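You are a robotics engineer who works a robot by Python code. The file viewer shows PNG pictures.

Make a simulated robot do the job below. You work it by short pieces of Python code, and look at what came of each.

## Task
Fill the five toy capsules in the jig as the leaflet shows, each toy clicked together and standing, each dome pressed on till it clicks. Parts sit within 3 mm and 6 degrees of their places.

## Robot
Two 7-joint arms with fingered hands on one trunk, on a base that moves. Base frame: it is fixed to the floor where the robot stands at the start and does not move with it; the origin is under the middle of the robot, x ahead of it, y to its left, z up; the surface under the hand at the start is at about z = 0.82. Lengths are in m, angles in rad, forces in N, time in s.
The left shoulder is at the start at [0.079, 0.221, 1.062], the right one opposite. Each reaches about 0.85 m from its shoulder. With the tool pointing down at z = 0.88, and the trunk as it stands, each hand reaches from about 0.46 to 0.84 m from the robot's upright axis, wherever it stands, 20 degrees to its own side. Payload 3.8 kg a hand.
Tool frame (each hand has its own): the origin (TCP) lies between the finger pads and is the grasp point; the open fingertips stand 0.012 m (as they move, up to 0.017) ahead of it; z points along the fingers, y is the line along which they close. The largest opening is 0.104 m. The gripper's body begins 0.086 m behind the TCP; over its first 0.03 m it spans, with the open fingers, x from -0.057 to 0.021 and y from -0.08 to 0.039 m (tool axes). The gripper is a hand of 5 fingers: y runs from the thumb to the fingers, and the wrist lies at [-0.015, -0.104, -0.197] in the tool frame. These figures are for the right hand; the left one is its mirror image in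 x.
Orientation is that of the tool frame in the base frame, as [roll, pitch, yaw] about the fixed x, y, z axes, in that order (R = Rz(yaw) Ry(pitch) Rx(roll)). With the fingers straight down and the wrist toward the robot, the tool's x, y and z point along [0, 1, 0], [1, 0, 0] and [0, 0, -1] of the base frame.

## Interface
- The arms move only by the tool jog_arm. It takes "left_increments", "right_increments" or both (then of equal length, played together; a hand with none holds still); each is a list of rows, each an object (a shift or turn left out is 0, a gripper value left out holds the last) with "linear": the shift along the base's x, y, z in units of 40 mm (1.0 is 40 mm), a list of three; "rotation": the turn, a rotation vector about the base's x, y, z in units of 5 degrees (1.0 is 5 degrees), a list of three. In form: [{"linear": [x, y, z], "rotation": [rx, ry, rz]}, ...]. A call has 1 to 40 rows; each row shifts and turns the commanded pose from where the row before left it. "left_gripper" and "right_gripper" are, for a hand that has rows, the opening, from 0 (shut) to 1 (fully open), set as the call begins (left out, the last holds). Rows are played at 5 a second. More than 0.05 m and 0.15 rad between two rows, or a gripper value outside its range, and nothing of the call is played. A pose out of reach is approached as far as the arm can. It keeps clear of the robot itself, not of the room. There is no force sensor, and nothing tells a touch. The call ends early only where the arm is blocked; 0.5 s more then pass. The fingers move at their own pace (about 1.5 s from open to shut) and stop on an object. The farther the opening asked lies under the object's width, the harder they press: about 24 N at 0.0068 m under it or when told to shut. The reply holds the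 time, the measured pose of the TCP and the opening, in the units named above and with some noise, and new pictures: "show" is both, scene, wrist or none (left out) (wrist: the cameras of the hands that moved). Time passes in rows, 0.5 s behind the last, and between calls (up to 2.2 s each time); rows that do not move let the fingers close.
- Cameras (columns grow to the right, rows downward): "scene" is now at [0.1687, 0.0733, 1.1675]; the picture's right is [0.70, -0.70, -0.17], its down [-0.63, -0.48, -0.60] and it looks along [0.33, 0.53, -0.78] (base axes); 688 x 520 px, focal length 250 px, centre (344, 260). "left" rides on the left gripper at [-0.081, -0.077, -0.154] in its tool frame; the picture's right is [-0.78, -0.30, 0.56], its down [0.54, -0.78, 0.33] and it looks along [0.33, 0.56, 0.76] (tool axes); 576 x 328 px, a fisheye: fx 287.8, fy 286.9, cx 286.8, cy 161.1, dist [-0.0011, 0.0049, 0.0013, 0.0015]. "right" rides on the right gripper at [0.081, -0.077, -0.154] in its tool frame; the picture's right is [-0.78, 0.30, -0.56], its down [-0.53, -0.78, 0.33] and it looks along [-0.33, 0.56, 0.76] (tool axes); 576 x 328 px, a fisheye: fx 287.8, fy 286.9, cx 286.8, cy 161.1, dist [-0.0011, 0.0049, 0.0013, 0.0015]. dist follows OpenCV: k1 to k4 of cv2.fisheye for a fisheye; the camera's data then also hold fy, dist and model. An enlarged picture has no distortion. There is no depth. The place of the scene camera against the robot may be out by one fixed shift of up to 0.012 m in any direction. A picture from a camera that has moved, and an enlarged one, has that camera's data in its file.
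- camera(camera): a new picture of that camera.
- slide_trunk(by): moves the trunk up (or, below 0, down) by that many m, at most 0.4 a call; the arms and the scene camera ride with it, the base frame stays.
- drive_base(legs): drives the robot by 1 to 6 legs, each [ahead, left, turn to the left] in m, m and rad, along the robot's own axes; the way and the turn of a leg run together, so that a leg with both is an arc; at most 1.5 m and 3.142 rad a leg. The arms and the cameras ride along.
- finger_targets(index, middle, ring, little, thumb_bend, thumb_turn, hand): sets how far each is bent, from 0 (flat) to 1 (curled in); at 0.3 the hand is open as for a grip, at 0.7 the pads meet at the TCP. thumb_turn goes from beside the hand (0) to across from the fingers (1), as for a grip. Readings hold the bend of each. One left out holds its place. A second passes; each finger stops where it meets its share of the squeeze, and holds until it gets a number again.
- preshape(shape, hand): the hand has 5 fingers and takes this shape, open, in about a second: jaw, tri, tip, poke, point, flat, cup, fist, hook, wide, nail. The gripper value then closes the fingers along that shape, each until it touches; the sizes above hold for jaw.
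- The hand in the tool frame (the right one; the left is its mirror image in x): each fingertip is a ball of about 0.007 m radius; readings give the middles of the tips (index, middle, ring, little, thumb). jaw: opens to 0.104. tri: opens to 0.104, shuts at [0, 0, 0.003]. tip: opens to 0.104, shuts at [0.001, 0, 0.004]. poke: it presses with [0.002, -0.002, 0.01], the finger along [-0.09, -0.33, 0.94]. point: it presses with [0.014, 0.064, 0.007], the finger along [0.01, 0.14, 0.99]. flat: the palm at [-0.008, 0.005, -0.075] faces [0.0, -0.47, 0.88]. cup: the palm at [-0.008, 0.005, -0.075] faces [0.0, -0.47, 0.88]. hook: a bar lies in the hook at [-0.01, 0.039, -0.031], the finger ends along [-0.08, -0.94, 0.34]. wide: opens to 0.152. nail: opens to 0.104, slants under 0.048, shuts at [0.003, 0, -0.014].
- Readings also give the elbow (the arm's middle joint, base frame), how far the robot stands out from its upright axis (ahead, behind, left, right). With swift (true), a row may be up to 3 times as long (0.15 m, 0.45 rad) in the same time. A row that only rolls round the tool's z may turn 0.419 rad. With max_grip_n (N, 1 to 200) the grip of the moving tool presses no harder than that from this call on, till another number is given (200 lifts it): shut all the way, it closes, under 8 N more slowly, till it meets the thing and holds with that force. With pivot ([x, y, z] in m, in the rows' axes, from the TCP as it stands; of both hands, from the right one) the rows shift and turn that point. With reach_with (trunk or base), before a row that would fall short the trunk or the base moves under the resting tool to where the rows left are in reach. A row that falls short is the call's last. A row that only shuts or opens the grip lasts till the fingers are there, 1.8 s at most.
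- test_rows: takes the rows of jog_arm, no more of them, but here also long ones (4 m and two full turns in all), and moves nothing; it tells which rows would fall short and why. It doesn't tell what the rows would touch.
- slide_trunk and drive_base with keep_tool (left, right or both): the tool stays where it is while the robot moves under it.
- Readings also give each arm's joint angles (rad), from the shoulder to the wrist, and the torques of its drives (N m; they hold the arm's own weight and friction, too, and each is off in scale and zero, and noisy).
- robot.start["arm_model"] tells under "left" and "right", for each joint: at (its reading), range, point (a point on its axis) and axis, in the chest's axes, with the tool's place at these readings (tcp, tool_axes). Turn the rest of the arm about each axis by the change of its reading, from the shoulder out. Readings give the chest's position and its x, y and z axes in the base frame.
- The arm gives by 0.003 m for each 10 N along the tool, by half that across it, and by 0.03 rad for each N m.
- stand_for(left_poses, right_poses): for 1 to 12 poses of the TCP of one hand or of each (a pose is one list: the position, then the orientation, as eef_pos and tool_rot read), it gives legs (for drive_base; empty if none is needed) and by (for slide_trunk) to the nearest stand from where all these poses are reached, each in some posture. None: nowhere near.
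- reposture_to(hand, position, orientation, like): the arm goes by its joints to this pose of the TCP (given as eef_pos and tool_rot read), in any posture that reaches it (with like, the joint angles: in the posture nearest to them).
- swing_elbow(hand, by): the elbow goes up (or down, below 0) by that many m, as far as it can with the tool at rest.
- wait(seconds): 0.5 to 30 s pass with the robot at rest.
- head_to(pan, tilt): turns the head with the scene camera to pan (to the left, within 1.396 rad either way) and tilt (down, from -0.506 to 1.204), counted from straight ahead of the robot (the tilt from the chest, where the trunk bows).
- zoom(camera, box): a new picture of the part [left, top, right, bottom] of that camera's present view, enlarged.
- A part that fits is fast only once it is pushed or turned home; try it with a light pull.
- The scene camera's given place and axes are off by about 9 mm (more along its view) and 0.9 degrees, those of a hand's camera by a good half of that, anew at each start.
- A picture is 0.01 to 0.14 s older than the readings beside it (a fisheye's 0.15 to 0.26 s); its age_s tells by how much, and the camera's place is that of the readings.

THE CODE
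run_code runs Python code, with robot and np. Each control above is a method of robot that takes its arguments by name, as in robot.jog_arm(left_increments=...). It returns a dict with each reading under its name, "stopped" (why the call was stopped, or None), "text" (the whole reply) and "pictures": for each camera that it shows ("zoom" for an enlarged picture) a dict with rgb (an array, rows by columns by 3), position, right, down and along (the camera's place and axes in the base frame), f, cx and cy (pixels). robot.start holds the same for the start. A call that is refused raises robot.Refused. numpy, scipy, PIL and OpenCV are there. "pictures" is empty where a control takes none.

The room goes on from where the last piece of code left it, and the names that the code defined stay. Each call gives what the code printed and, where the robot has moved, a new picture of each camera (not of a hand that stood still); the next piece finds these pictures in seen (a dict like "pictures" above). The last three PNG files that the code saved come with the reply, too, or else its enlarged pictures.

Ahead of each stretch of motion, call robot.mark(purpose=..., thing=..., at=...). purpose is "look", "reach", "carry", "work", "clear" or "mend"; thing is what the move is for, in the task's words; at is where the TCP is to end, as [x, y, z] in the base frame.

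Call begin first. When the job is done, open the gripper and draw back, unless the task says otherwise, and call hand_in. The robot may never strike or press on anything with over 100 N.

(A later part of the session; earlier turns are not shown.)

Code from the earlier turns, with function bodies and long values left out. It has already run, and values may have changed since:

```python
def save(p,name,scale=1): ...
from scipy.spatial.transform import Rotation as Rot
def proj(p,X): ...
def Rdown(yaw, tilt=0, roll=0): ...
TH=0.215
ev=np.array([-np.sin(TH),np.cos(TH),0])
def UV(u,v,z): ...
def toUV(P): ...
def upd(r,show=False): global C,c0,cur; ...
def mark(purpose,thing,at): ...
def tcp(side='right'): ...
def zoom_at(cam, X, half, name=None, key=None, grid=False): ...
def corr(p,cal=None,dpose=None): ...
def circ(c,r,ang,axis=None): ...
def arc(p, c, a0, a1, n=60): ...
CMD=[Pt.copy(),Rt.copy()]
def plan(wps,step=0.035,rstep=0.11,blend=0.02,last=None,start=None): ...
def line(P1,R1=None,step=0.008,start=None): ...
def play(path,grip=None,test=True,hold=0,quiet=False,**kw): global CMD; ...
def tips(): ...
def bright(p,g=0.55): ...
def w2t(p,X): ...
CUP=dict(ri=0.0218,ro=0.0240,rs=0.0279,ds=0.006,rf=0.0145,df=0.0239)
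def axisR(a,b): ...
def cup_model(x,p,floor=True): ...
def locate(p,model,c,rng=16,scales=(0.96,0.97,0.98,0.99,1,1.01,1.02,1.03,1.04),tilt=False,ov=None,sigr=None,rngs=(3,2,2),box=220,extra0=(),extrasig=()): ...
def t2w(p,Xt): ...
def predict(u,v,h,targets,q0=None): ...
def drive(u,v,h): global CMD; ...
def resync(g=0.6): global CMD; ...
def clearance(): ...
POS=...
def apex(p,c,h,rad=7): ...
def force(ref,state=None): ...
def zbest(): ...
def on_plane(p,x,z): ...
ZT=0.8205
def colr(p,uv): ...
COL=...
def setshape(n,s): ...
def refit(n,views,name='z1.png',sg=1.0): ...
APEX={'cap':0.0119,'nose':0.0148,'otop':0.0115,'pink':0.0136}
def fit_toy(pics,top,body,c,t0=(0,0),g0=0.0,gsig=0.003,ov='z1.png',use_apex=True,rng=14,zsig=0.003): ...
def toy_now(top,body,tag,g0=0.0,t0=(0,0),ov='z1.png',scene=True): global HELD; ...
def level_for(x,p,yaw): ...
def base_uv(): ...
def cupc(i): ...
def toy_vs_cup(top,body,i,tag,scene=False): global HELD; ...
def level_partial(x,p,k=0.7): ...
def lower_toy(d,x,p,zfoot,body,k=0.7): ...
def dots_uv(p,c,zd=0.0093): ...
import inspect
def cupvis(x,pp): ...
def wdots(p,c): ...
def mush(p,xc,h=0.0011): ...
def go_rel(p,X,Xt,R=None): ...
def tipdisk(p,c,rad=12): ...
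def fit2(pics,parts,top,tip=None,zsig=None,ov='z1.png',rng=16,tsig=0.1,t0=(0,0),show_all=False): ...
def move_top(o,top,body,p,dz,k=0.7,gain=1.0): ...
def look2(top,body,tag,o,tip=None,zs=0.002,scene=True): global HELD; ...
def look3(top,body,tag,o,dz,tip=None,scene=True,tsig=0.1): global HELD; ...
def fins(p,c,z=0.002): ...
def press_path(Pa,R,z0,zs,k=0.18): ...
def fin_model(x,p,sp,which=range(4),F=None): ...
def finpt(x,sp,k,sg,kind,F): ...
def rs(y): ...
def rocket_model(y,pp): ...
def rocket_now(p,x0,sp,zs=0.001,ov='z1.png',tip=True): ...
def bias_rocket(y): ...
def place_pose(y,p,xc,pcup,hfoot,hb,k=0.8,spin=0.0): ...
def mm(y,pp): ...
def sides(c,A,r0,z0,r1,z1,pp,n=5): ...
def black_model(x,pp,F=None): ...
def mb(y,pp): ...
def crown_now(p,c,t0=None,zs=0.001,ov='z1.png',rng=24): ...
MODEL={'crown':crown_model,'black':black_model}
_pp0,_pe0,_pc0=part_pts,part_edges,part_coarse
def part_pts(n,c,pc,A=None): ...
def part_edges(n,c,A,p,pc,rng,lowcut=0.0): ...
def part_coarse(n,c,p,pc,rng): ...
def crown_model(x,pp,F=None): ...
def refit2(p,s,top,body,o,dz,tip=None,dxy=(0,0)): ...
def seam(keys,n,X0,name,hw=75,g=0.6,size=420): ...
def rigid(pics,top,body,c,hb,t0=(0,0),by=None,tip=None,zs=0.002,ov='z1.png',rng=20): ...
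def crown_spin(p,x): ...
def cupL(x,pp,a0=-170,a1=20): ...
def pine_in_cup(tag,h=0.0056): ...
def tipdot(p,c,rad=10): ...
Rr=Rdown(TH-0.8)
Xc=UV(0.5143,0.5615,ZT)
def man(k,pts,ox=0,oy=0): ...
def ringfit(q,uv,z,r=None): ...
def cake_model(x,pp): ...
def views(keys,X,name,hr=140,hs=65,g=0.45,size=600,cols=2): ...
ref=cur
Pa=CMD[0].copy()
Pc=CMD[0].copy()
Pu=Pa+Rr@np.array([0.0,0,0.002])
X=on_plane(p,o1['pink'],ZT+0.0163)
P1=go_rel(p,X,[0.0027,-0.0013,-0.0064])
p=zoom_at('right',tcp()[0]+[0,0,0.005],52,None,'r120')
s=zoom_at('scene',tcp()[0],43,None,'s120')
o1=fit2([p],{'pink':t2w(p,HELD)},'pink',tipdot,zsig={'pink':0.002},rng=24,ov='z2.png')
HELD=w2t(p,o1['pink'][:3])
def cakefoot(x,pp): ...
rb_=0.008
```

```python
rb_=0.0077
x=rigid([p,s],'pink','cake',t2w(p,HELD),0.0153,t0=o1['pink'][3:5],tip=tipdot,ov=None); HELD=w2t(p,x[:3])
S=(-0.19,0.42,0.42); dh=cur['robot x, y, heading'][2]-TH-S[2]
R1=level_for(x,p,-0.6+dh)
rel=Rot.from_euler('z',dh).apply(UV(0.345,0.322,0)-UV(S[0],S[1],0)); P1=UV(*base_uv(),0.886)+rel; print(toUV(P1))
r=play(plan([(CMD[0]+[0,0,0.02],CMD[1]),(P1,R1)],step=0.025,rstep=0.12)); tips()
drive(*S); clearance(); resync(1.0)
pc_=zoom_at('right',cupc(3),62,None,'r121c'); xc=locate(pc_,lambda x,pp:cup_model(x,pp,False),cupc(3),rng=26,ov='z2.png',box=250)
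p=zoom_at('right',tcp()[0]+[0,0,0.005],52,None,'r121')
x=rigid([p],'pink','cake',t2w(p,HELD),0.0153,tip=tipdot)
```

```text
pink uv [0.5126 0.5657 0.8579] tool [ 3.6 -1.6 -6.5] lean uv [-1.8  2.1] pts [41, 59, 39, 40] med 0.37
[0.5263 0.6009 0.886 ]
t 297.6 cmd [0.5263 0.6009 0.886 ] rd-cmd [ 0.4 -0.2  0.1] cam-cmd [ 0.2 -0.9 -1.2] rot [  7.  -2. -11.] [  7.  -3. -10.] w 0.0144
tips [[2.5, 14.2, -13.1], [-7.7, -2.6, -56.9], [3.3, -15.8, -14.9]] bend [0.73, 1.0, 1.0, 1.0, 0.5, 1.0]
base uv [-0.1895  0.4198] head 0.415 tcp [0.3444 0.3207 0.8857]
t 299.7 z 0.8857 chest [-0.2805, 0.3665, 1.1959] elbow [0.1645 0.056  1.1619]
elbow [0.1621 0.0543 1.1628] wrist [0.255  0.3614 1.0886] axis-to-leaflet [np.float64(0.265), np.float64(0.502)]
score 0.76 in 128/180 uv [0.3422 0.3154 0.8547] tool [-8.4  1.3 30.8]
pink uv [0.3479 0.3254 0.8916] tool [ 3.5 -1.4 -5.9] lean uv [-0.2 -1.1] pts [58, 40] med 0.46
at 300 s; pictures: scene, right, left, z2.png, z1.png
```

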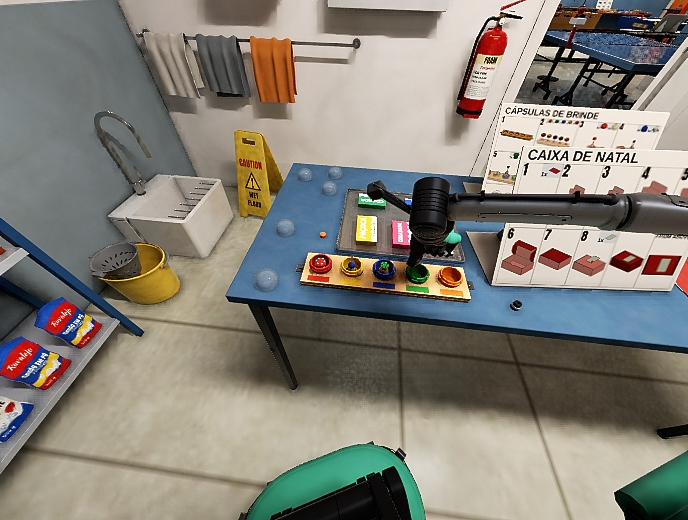

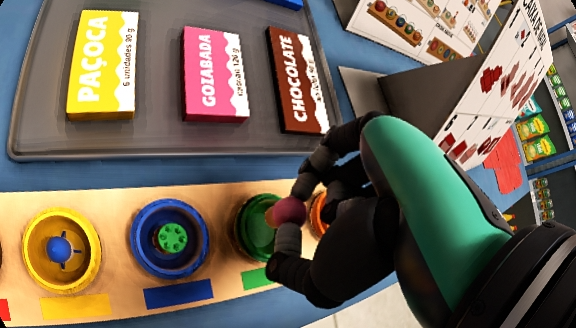

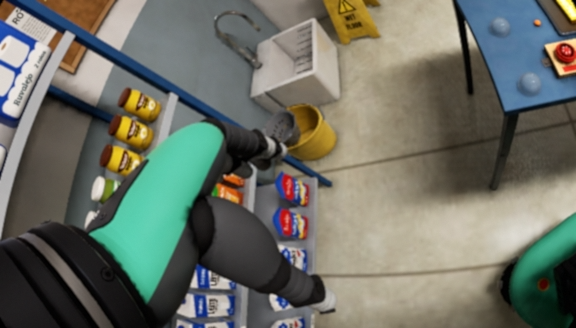

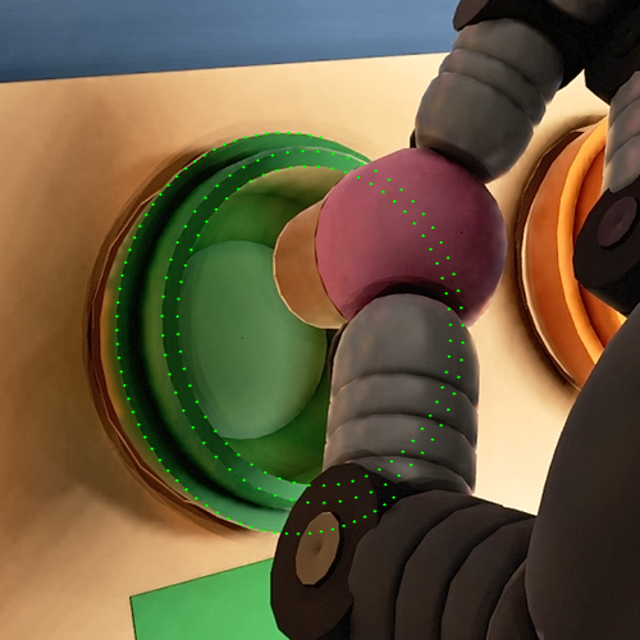

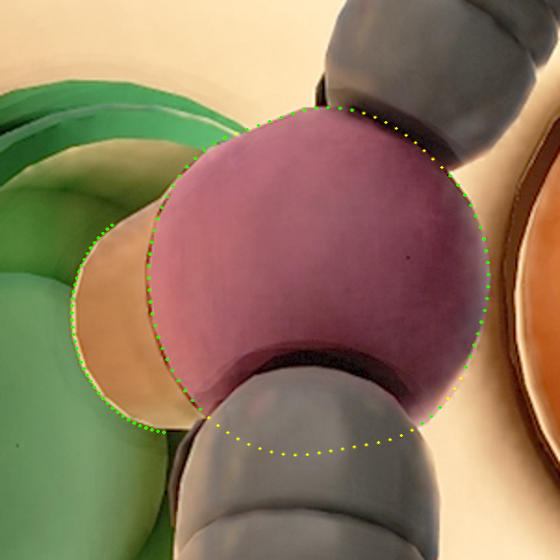

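```python
HELD=w2t(p,x[:3])
P1,R1=place_pose(x,p,xc,pc_,0.0105,0.0153,k=0.5)
ref=cur
r=play(plan([(np.r_[P1[:2],P1[2]+0.022],R1),(P1,R1)],step=0.013),hold=2); force(ref)
def cup_toy(i,top,body,hb,tag,tip=None,by=None):
    global HELD
    pc_=zoom_at('right',cupc(i),62,None,'r'+tag+'c'); xc=locate(pc_,lambda x,pp:cup_model(x,pp,False),cupc(i),rng=26,ov='z2.png',box=250)
    p=zoom_at('right',tcp()[0]+[0,0,0.005],52,None,'r'+tag)
    x=rigid([p],top,body,t2w(p,HELD),hb,tip=tip,by=by,zs=0.001); HELD=w2t(p,x[:3])
    print('open finger clearance over rim mm',[round((t2w(pc_,T)[2]-0.0074-xc[2])*1e3,1) for T in ([0.002,0.019,-0.0140],[0.002,-0.021,-0.0151])])
    return x,p,xc,pc_
x,p,xc,pc_=cup_toy(3,'pink','cake',0.0153,'122',tipdot)
P1,R1=place_pose(x,p,xc,pc_,0.008,0.0153,k=0.0)
```

```text
foot - floor now [ 5.8 10.5 45.2]
t 302.1 cmd [0.3398 0.3105 0.8508] rd-cmd [-1.8 -0.1  1.6] cam-cmd [-1.  -0.9  0.7] rot [  6.  -8. -10.] [  5.  -8. -11.] w 0.0144
dtau [-0.07  1.57 -0.15  0.25  0.13 -0.07 -0.06] force on hand N [ 0.8  0.7 -0.2]
score 0.84 in 144/180 uv [0.3401 0.3136 0.8558] tool [ 4.1 -1.4 -4.3]
pink uv [0.3406 0.3095 0.8576] tool [ 1.   1.3 -6.1] lean uv [  2.4 -11.2] pts [6, 27] med 0.81
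open finger clearance over rim mm [np.float64(1.5), np.float64(4.2)]
foot - floor now [-0.  -1.1 10.4]
at 302 s; pictures: scene, right, z2.png, z1.png
```

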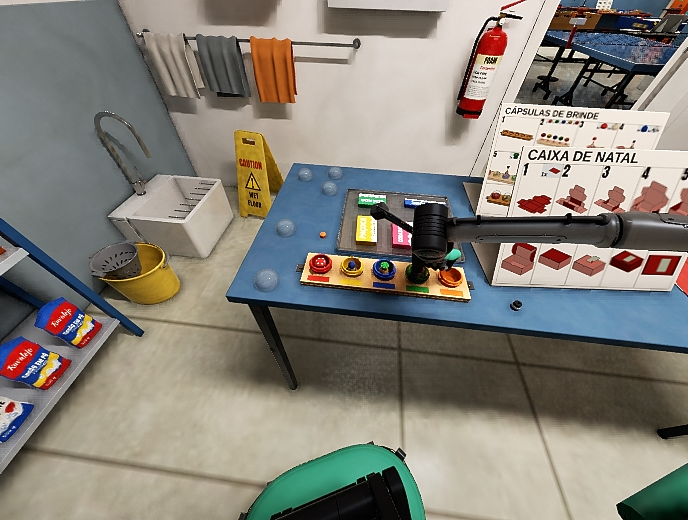

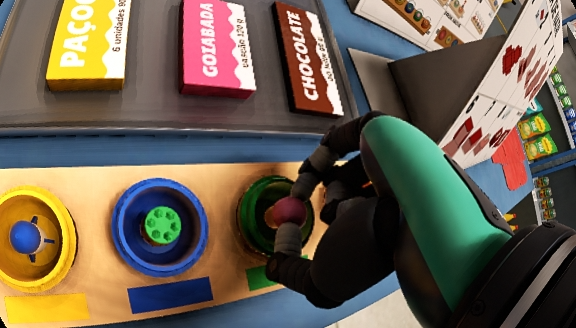

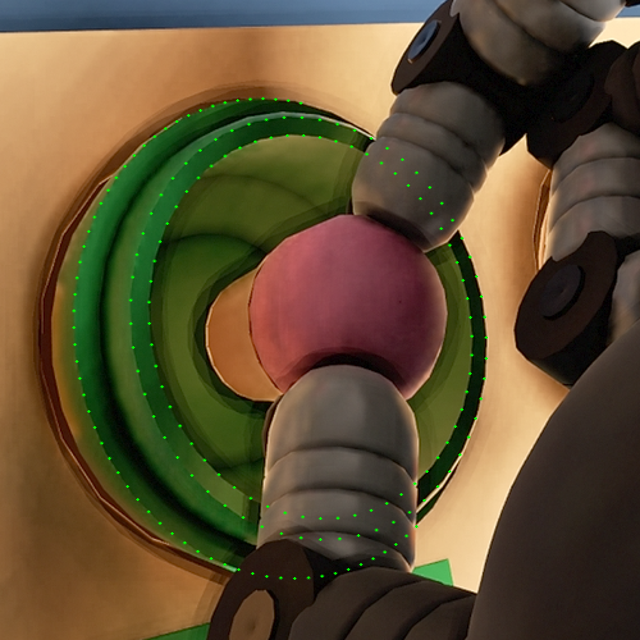

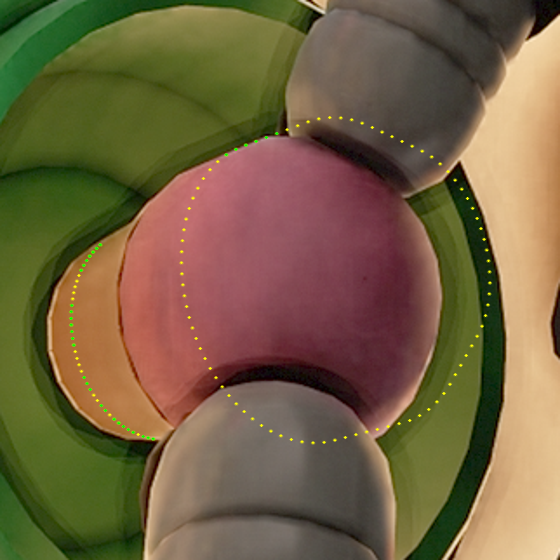

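```python
def sil_model(n):
    def m(x,pp):
        c=np.array(x[:3]); A=axisR(*x[3:5]) if len(x)>3 else np.eye(3); X,T=_pp0(n,c,pp,A); return X@A.T+c,T@A.T
    return m
MODEL['pink']=sil_model('pink')
HELD=np.array([0.0035,-0.0014,-0.0059])
x=rigid([p],'pink','cake',t2w(p,HELD),0.0153,tip=tipdot,zs=0.0007,rng=6); HELD=w2t(p,x[:3])
P1,R1=place_pose(x,p,xc,pc_,0.009,0.0153,k=0.0)
```

```text
pink uv [0.3397 0.3142 0.859 ] tool [ 4.3 -2.2 -7.4] lean uv [-0.7  0.3] pts [72, 40] med 0.47
foot - floor now [-0.1  0.5 11.4]
at 302 s; pictures: z1.png
```

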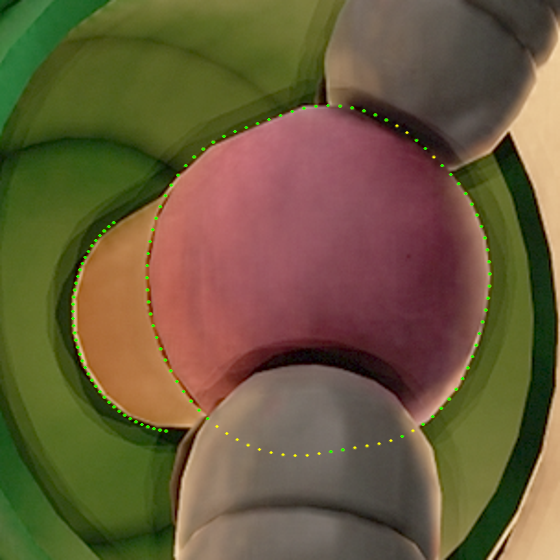

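```python
r=play([(CMD[0]-[0,0,0.0012],CMD[1])],hold=1)
mark('clear','cupcake',CMD[0]+[0,0,0.035])
r=play([],grip=0.0245,hold=2,max_grip_n=200); force(ref); tips()
def toy_in_cup(i,top,body,hb,tag,tip=None,by=None,cam='right'):
    p=zoom_at('right',cupc(i),62,None,'r'+tag); xc=locate(p,lambda x,pp:cup_model(x,pp,False),cupc(i),rng=26,tilt=True,rngs=(5,4,3,2,2),ov='z2.png',box=250)
    c=xc[:3]+axisR(*xc[3:5])[:,2]*(hb-CUP['df']); x=rigid([p],top,body,c,hb,tip=tip,by=by,zs=0.0001,rng=30); T_=on_plane(p,x,c[2])
    print(top,'- cup axis',(toUV(T_-c)*1e3).round(2)[:2],'in tool',(w2t(p,T_)*1e3).round(1)); return p,xc,T_
def cakefoot(x,pp):
    c=np.array(x[:3]); A=axisR(*x[3:5]) if len(x)>3 else np.eye(3)
    return circ(c,rb_,arc(pp,c,-70,70,16),A)
MODEL['cake']=cakefoot
p,xc,T_=toy_in_cup(3,'pink','cake',0.0153,'123',tipdot)
```

```text
t 302.8 cmd [0.3398 0.3105 0.8496] rd-cmd [-1.6 -0.1  2.5] cam-cmd [-0.8 -0.9  1.6] rot [  5.  -9. -11.] [  5.  -8. -11.] w 0.0144
t 304.6 cmd [0.3398 0.3105 0.8496] rd-cmd [-1.6 -0.1  2.5] cam-cmd [-0.9 -0.9  1.6] rot [  5.  -9. -11.] [  5.  -7. -11.] w 0.0249
dtau [-0.09  1.13 -0.21  0.31  0.18 -0.07 -0.06] force on hand N [ 1.   0.5 -0.2]
tips [[2.0, 20.6, -14.1], [-7.5, -2.9, -46.7], [1.6, -21.1, -15.0]] bend [0.71, 0.93, 0.96, 0.97, 0.5, 1.0]
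score 0.89 in 148/180 uv [0.3406 0.3141 0.8555] tool [ 4.7 -1.3 -4.3] tilt deg [ 0.1 -0.1]
pink uv [0.342  0.3096 0.8473] tool [1.7 2.7 3.8] lean uv [-0.2 -1.6] pts [90, 16] med 0.95
pink - cup axis [ 1.37 -4.56] in tool [1.7 2.7 3.9]
at 305 s; pictures: scene, right, z2.png, z1.png
```

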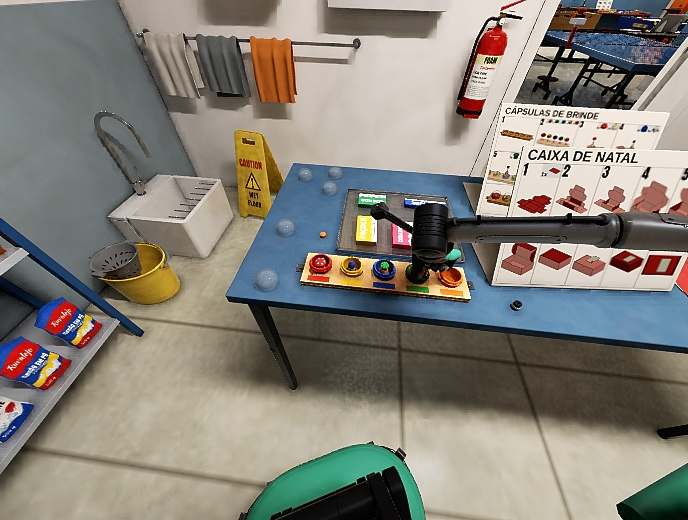

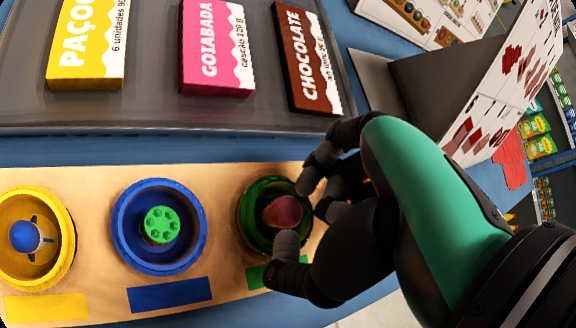

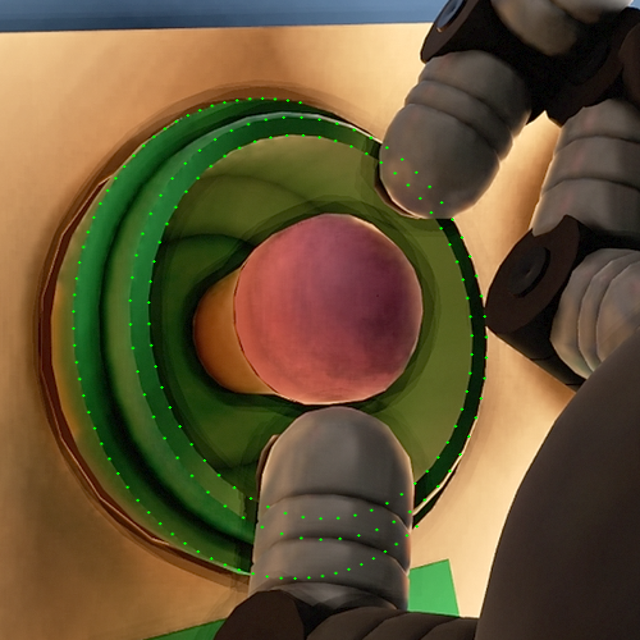

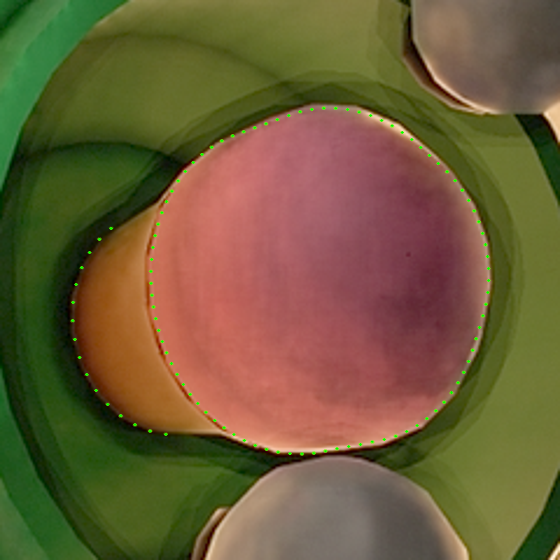

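```python
s=zoom_at('scene',cupc(3),43,None,'s123'); save(bright(s,0.7),'z1.png',1.5)
predict(*base_uv(),cur['robot x, y, heading'][2],[(CMD[0],Rdown(TH-1.28))]); print(cur['right_joint angles'],cur["right joints allow a turn about the tool's z of"])
x=rigid([p],'pink','cake',T_,0.0153,tip=tipdot,zs=0.01,rng=6,ov=None); print((toUV(x[:3]-xc[:3])*1e3).round(1))
```

```text
[0.34 0.31 0.85] q [ 1.36  0.95 -1.62  1.82  0.99 -1.89  2.59] e 0.0000 elbow [0.189 0.107 1.132] leaflet dist 0.240
[1.41, 1.175, -1.719, 2.077, 0.735, -1.555, 2.068] [1.222, -1.396]
pink uv [0.3419 0.3109 0.8495] tool [2.7 1.8 1.7] lean uv [-0.5 -0.9] pts [90, 15] med 0.36
[ 1.3 -3.2 -6.1]
at 305 s; pictures: z1.png
```

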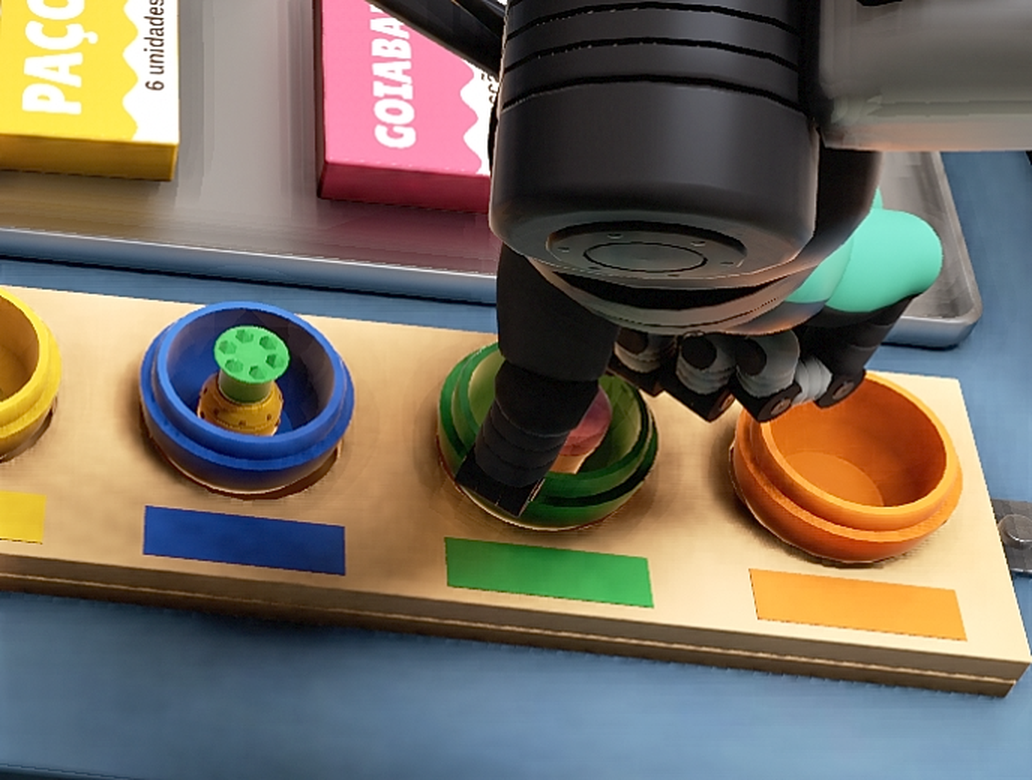

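```python
R1=Rdown(TH-1.22)
Tc=CMD[0]+CMD[1]@w2t(p,T_+ev*0.0003); rimz=(CMD[0]+CMD[1]@w2t(p,xc[:3]))[2]
P1=np.r_[Tc[:2],rimz-0.0052]-R1@np.array([0.0018,0.0038,0])
mark('mend','cupcake',P1)
r=play(plan([((P1+CMD[0])/2+[0,0,0.0015],line(P1,R1,step=1)[3][1]),(P1,R1)],rstep=0.13),hold=2); tips()
p,xc,T_=toy_in_cup(3,'pink','cake',0.0156,'124',tipdot)
s=zoom_at('scene',cupc(3),43,None,'s124'); save(bright(s,0.7),'z3.png',1.3)
```

```text
t 306.6 cmd [0.3399 0.3137 0.8487] rd-cmd [-1.9  0.2  1. ] cam-cmd [-1.8 -0.7  0.3] rot [  1.  -8. -13.] [  2.  -6. -12.] w 0.0249
tips [[2.0, 20.6, -14.1], [-7.5, -2.9, -46.7], [1.6, -21.1, -15.0]] bend [0.71, 0.93, 0.95, 0.96, 0.5, 1.0]
score 0.86 in 139/180 uv [0.3405 0.3149 0.8554] tool [ 3.  -1.  -6.4] tilt deg [ 0.1 -0.1]
pink uv [0.3417 0.3105 0.8475] tool [2.6 3.5 1.6] lean uv [-0.5 -0.9] pts [90, 16] med 0.85
pink - cup axis [ 1.18 -4.38] in tool [2.6 3.5 1.6]
at 307 s; pictures: scene, right, z2.png, z1.png, z3.png
```

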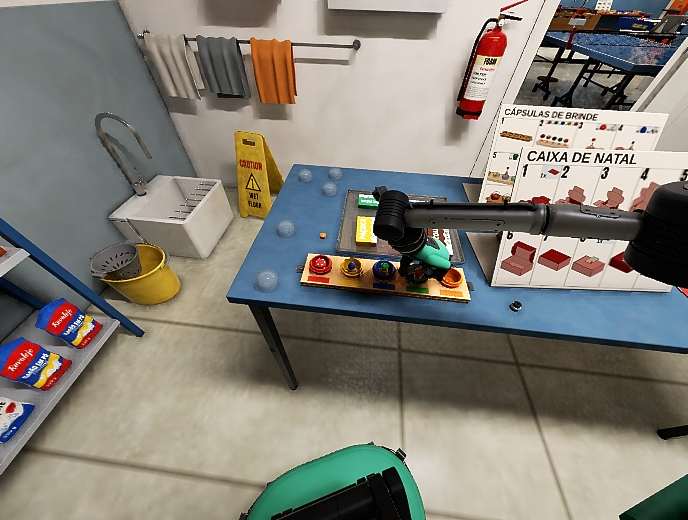

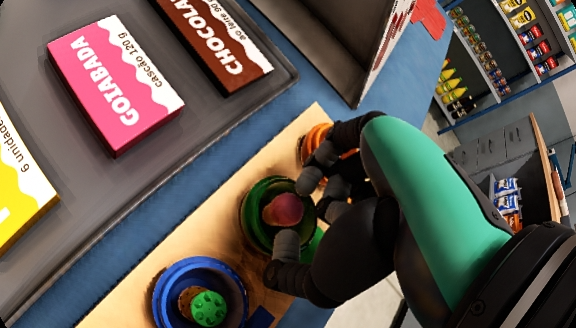

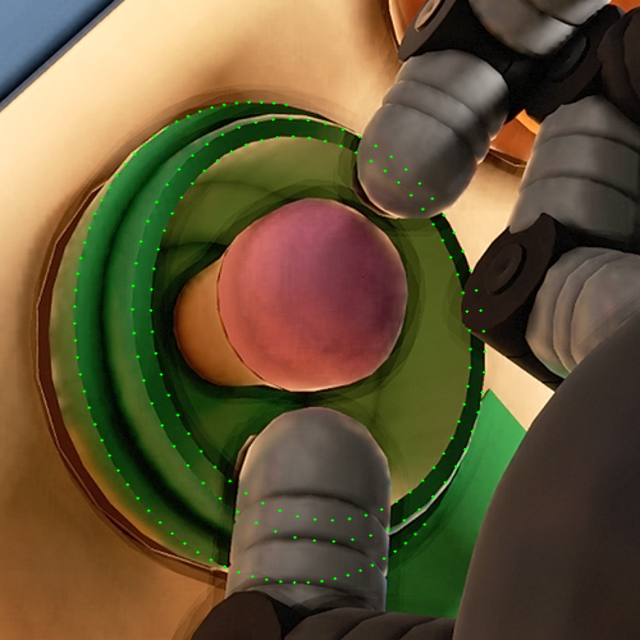

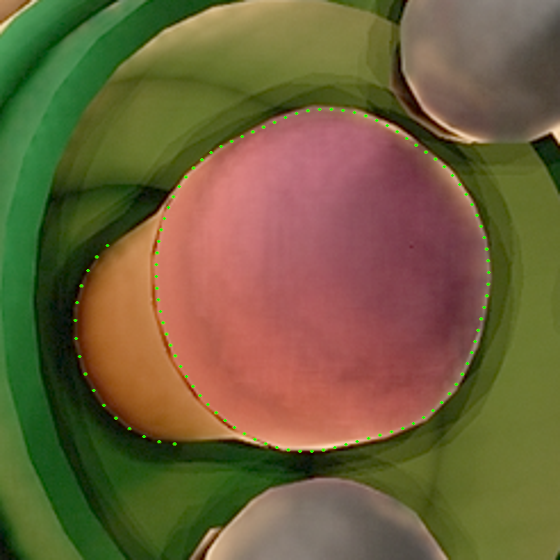

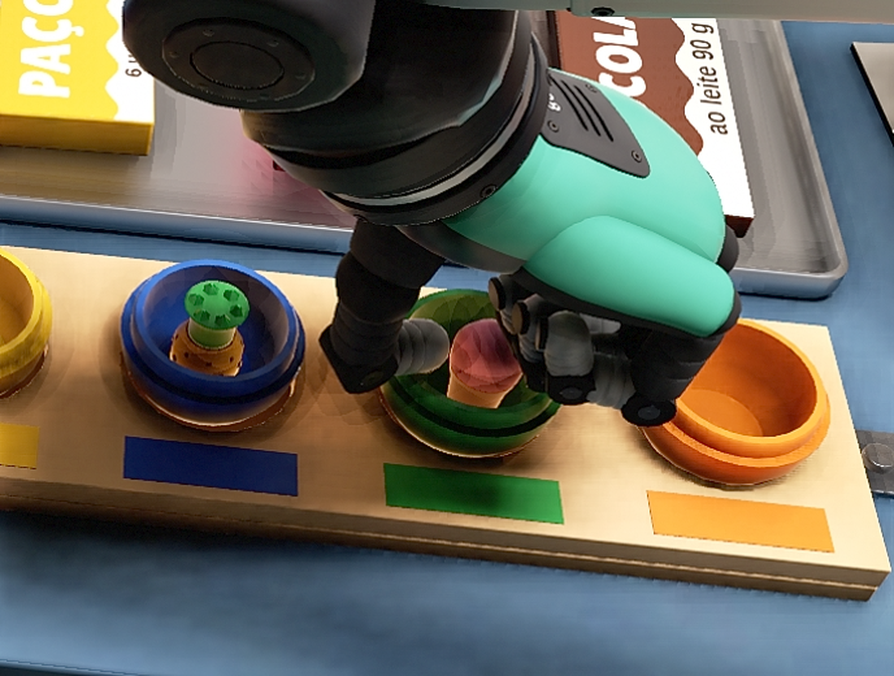

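```python
Pa=CMD[0].copy(); Ra=CMD[1]
r=play([(Pa+Ra@np.array(d)*1e-3,Ra) for d in ([0.4,-1.4,0],[0.8,-2.8,0],[0.9,-3.9,0],[0.9,-5.0,0],[1.0,-6.0,0])],hold=2)
p,xc,T_=toy_in_cup(3,'pink','cake',0.0156,'125',tipdot)
```

```text
t 308.1 cmd [0.3387 0.3197 0.8487] rd-cmd [-1.  -0.2  2.9] cam-cmd [-2.3 -1.1  2.5] rot [  1.  -8. -13.] [  0.  -7. -13.] w 0.0249
score 0.85 in 143/180 uv [0.3395 0.3152 0.8558] tool [ 1.9  4.2 -4.5] tilt deg [-0.  -0.1]
pink uv [0.3399 0.313  0.8479] tool [1.4 6.4 3.4] lean uv [-0.6 -0.8] pts [90, 16] med 0.88
pink - cup axis [ 0.35 -2.18] in tool [1.4 6.4 3.5]
at 308 s; pictures: scene, right, z2.png, z1.png
```

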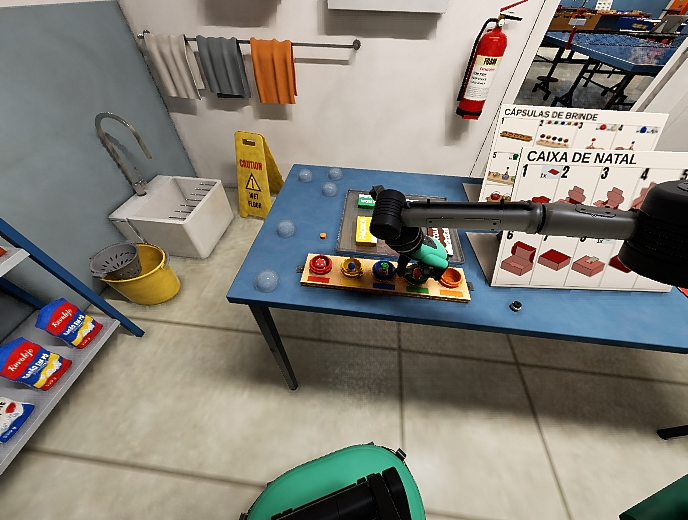

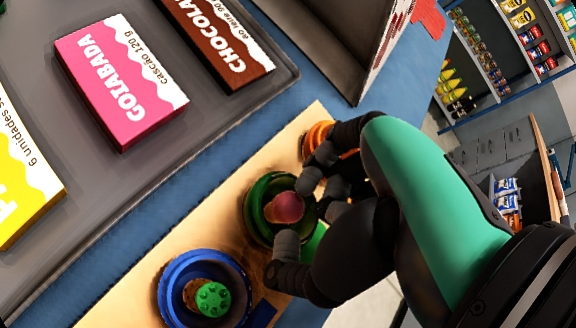

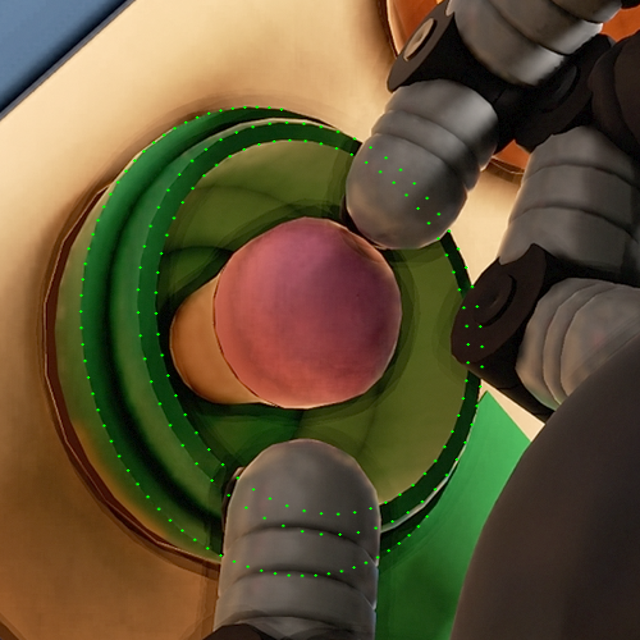

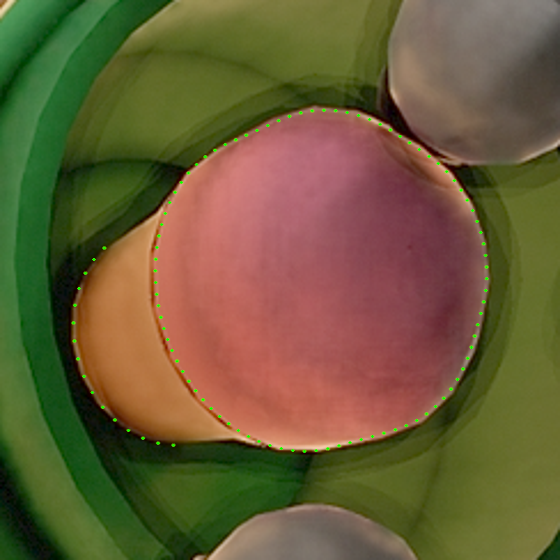

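```python
Pa=CMD[0].copy(); d=UV(-0.0003,0.0019,0)
r=play([(Pa+d*k,Ra) for k in (0.5,1.0)],hold=2)
p,xc,T_=toy_in_cup(3,'pink','cake',0.0156,'126',tipdot)
e=toUV(T_-xc[:3])[:2]
if np.linalg.norm(e)<0.001:
    mark('clear','cupcake',CMD[0]+[0,0,0.03]); Pa=CMD[0].copy()
    r=play([(Pa+Ra@np.array(d)*1e-3,Ra) for d in ([0,1.2,-1.5],[0,2,-7],[0,2,-17],[0,2,-26])],hold=2)
    p,xc,T_=toy_in_cup(3,'pink','cake',0.0156,'127',tipdot)
```

```text
t 309.0 cmd [0.3384 0.3216 0.8487] rd-cmd [-0.2 -0.   2.7] cam-cmd [-1.1 -1.2  1.6] rot [  1.  -8. -13.] [  1.  -6. -15.] w 0.0249
score 0.81 in 136/180 uv [0.3403 0.3152 0.8553] tool [ 1.1  5.9 -5. ] tilt deg [-0.1  0.1]
pink uv [0.3402 0.3149 0.8474] tool [0.9 6.1 3. ] lean uv [-0.6 -0.6] pts [90, 16] med 0.99
pink - cup axis [-0.05 -0.33] in tool [0.9 6.2 3. ]
t 310.3 cmd [0.3391 0.3197 0.8747] rd-cmd [-0.6 -0.3  0.5] cam-cmd [ 0.8 -0.9  0.1] rot [  1.  -8. -13.] [  2.  -8. -13.] w 0.0249
score 0.91 in 159/180 uv [0.3419 0.3152 0.855 ] tool [ 0.5  4.1 19.8] tilt deg [-0.1 -0.2]
pink uv [0.3419 0.3149 0.8471] tool [ 0.4  4.3 27.8] lean uv [-0.4 -1.1] pts [90, 16] med 0.71
pink - cup axis [ 0.   -0.28] in tool [ 0.4  4.3 27.8]
at 310 s; pictures: scene, right, z2.png, z1.png
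```

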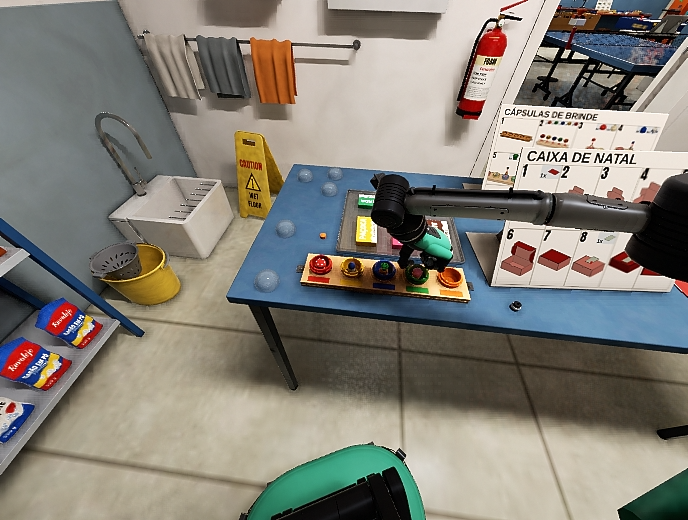

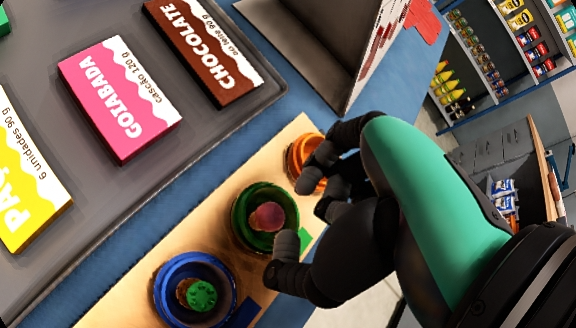

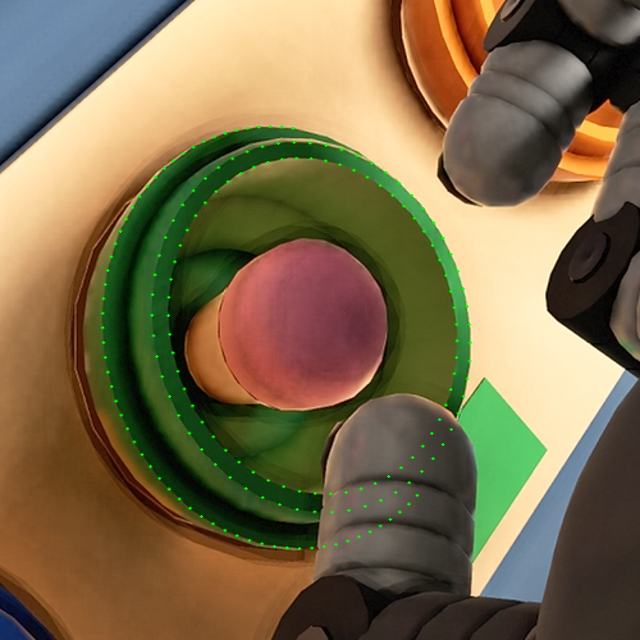

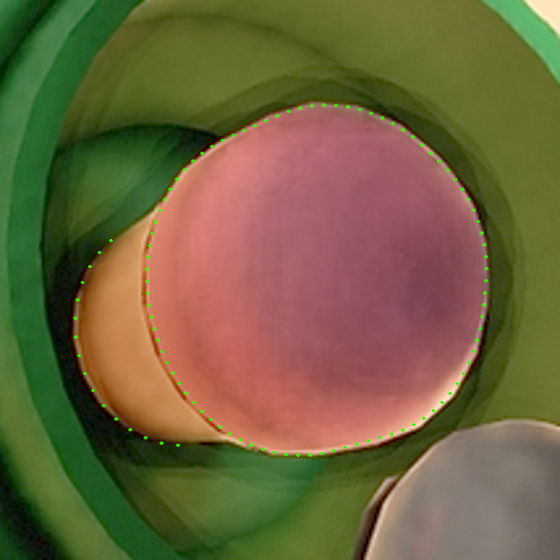

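```python
Xo=np.r_[POS['otop'][:2],ZT]
mark('reach','orange top',Xo-[0,0,0.008])
Ro=Rdown(TH-0.1)
P1=Xo+[0,0,0.022]-Ro@np.array([0.0025,0,0])
r=play(plan([(UV(0.365,0.38,0.882),Rdown(TH-0.9)),(UV(0.455,0.54,0.868),Ro),(P1,Ro)],step=0.04,rstep=0.13),grip=0.028,hold=2); resync(0.6)
p=zoom_at('right',Xo+[0,0,0.005],52,None,'r128'); s=zoom_at('scene',Xo,43,None,'s128')
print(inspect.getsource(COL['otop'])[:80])
cs=refit('otop',[('r128',Xo),('s70',Xo),('s72',Xo),('s74',Xo),('r26_otop',Xo),('r30_otop',Xo)],name='z1.png',sg=1.0)
a=apex(p,cs[0],0.0115,9); zz=np.linspace(0.008,0.018,101); e=[np.linalg.norm(proj(corr(p),cs[0]+[0,0,z])[0]-a[:2]) for z in zz]; print(np.round(a,1),zz[np.argmin(e)],min(e))
save(bright(p,0.7),'z2.png')
q=zoom_at('right',UV(0.465,0.665,0.835),62,None,'r128_dome'); save(bright(q,0.8),'z3.png')
```

```text
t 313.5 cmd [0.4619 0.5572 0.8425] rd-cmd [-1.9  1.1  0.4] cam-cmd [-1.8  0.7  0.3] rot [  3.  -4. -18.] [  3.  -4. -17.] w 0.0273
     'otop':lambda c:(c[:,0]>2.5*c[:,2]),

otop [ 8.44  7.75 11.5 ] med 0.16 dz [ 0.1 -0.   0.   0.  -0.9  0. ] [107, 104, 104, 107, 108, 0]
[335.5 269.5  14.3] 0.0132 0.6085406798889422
at 313 s; pictures: scene, right, z1.png, z2.png, z3.png
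```

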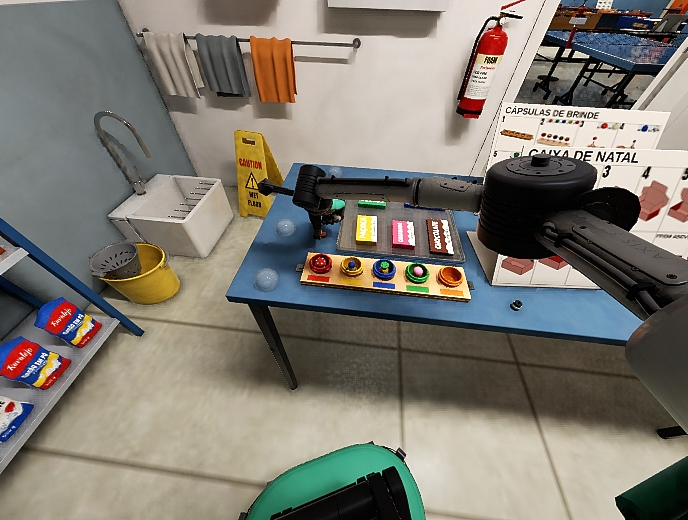

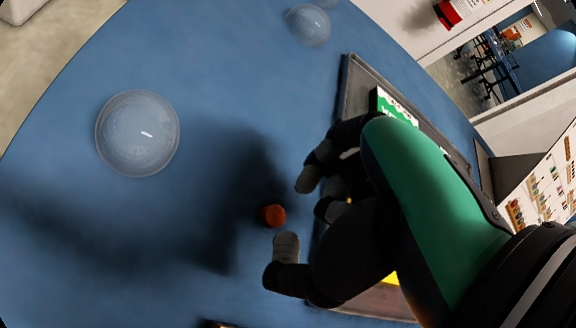

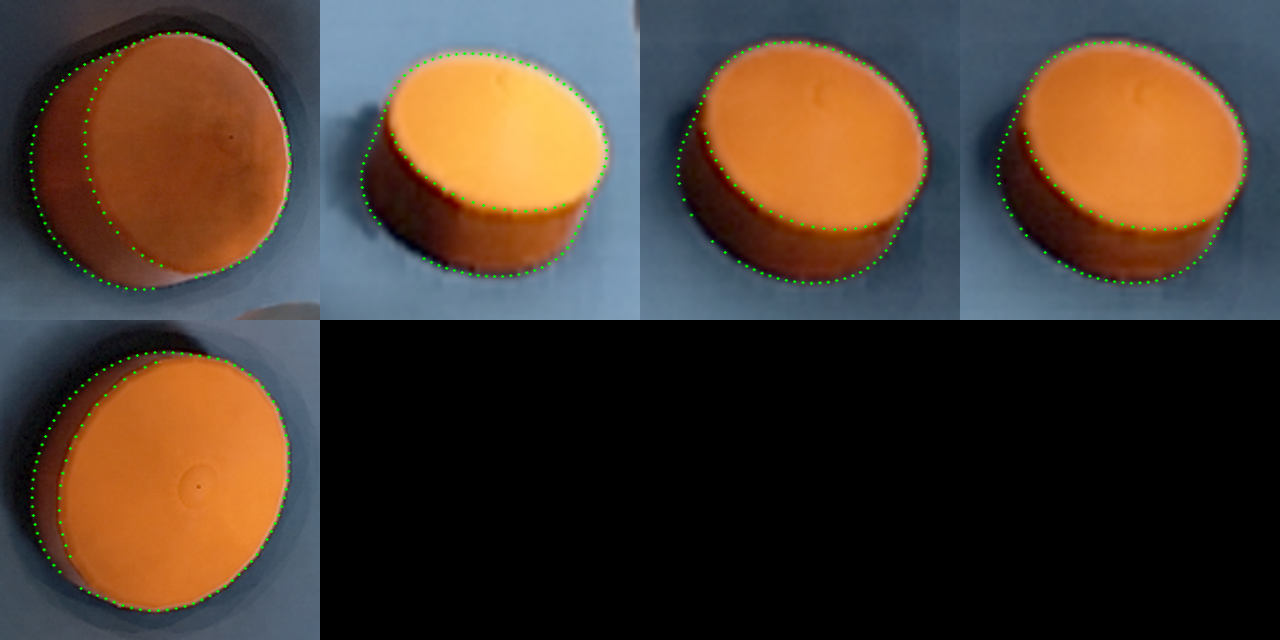

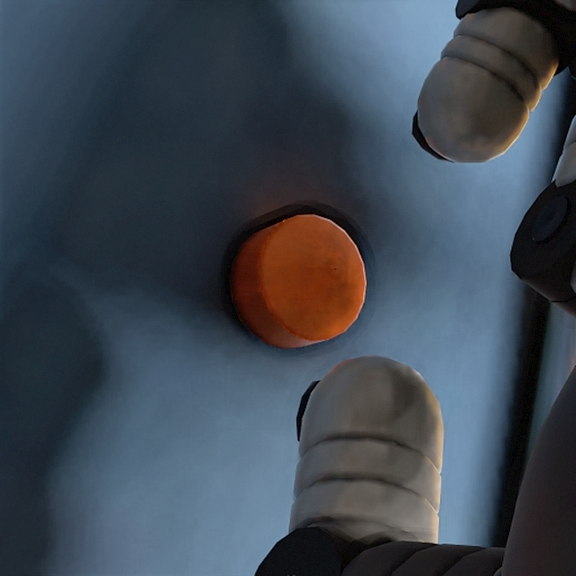

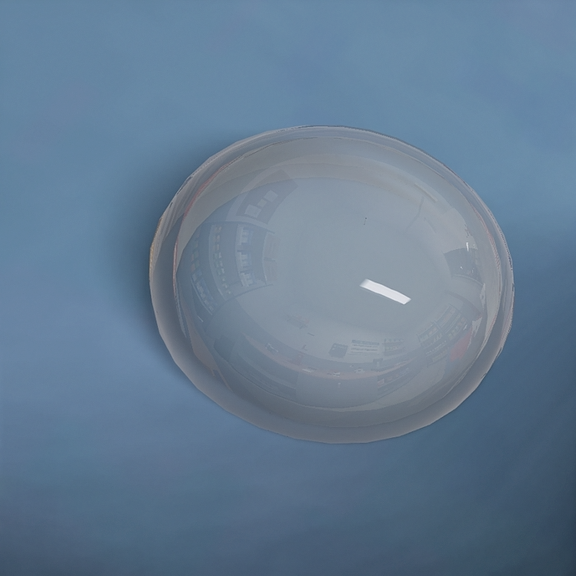

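```python
APEX['otop']=0.0132; setshape('otop',[8.44,7.75,13.2])
P1=go_rel(p,cs[0],[0.0025,-0.001,0.000])
r=play(plan([(np.r_[P1[:2],P1[2]+0.011],Ro),(P1,Ro)],step=0.012),hold=2)
p=zoom_at('right',Xo+[0,0,0.005],52,None,'r129')
o=fit2([p],{'otop':cs[0]},'otop',tipdot,zsig={'otop':0.001},tsig=0.003,rng=24); tips(); print(zbest())
h=w2t(p,o['otop'][:3]); assert np.linalg.norm(h-[0.0025,-0.001,0])<0.004
P1=go_rel(p,o['otop'][:3],[0.0026,-0.0012,-0.0090]); print(toUV(P1))
ref=cur
r=play([(np.r_[P1[:2],P1[2]+0.005],Ro),(np.r_[P1[:2],P1[2]+0.0015],Ro),(P1,Ro)],hold=0); force(ref); tips()
r=play([],grip=0.0,hold=5,max_grip_n=5); tips()
Xb=np.r_[POS['black'][:2],ZT]
mark('carry','orange top',Xb+[0,0,0.009])
r=play(line(CMD[0]+[0,0,0.024],step=0.008),hold=2); tips()
HELD=np.array([0.0026,-0.0015,-0.0073])
p=zoom_at('right',tcp()[0]+[0,0,0.01],52,None,'r130')
o=fit2([p],{'otop':t2w(p,HELD)},'otop',tipdot,zsig={'otop':0.002},rng=24,ov='z2.png')
```

```text
t 314.7 cmd [0.4648 0.5559 0.8205] rd-cmd [ 0.1 -0.4 -0.4] cam-cmd [ 1.  -0.7 -0.9] rot [  3.  -4. -18.] [  3.  -4. -17.] w 0.0273
otop pts [90] uv [0.4625 0.5575 0.8211] tool [ 1.9 -3.5 -1.5] lean uv [-0.  -0.1]
  med px 0.25 shift 
tips [[2.0, 21.4, -14.1], [-7.5, -2.9, -46.7], [2.3, -22.3, -15.1]] bend [0.71, 0.93, 0.95, 0.96, 0.5, 1.0]
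0.8198344744492048
[0.4624 0.5555 0.813 ]
t 315.6 cmd [0.4624 0.5555 0.813 ] rd-cmd [ 1.7 -0.3  1.5] cam-cmd [ 1.5 -0.6  0.6] rot [  3.  -4. -18.] [  1.  -4. -17.] w 0.0273
dtau [-0.69  0.24 -0.22  0.   -0.01  0.05  0.05] force on hand N [-0.8 -0.5  1.3]
tips [[2.0, 21.4, -14.1], [-7.5, -2.9, -46.7], [2.3, -22.3, -15.1]] bend [0.71, 0.93, 0.95, 0.96, 0.5, 1.0]
t 317.8 cmd [0.4624 0.5555 0.813 ] rd-cmd [ 1.8 -0.1  1.3] cam-cmd [ 1.5 -0.4  0.3] rot [  3.  -4. -18.] [  1.  -4. -17.] w 0.011
tips [[3.3, 11.6, -13.5], [-8.2, -3.6, -55.8], [2.4, -14.9, -14.7]] bend [0.74, 0.99, 1.0, 1.0, 0.5, 1.0]
t 318.9 cmd [0.4624 0.5555 0.837 ] rd-cmd [0.5 0.5 2.2] cam-cmd [0.6 0.3 0.9] rot [  5.  -4. -18.] [  3.  -5. -16.] w 0.0109
tips [[3.3, 11.6, -13.5], [-8.3, -3.0, -57.0], [2.4, -14.9, -14.7]] bend [0.74, 0.99, 1.0, 1.0, 0.5, 1.0]
otop pts [65] uv [0.4615 0.5595 0.8441] tool [ 3.5 -1.8 -6.3] lean uv [-0.8 -1.5]
  med px 0.21 shift
at 319 s; pictures: scene, right, z1.png, z2.png
```

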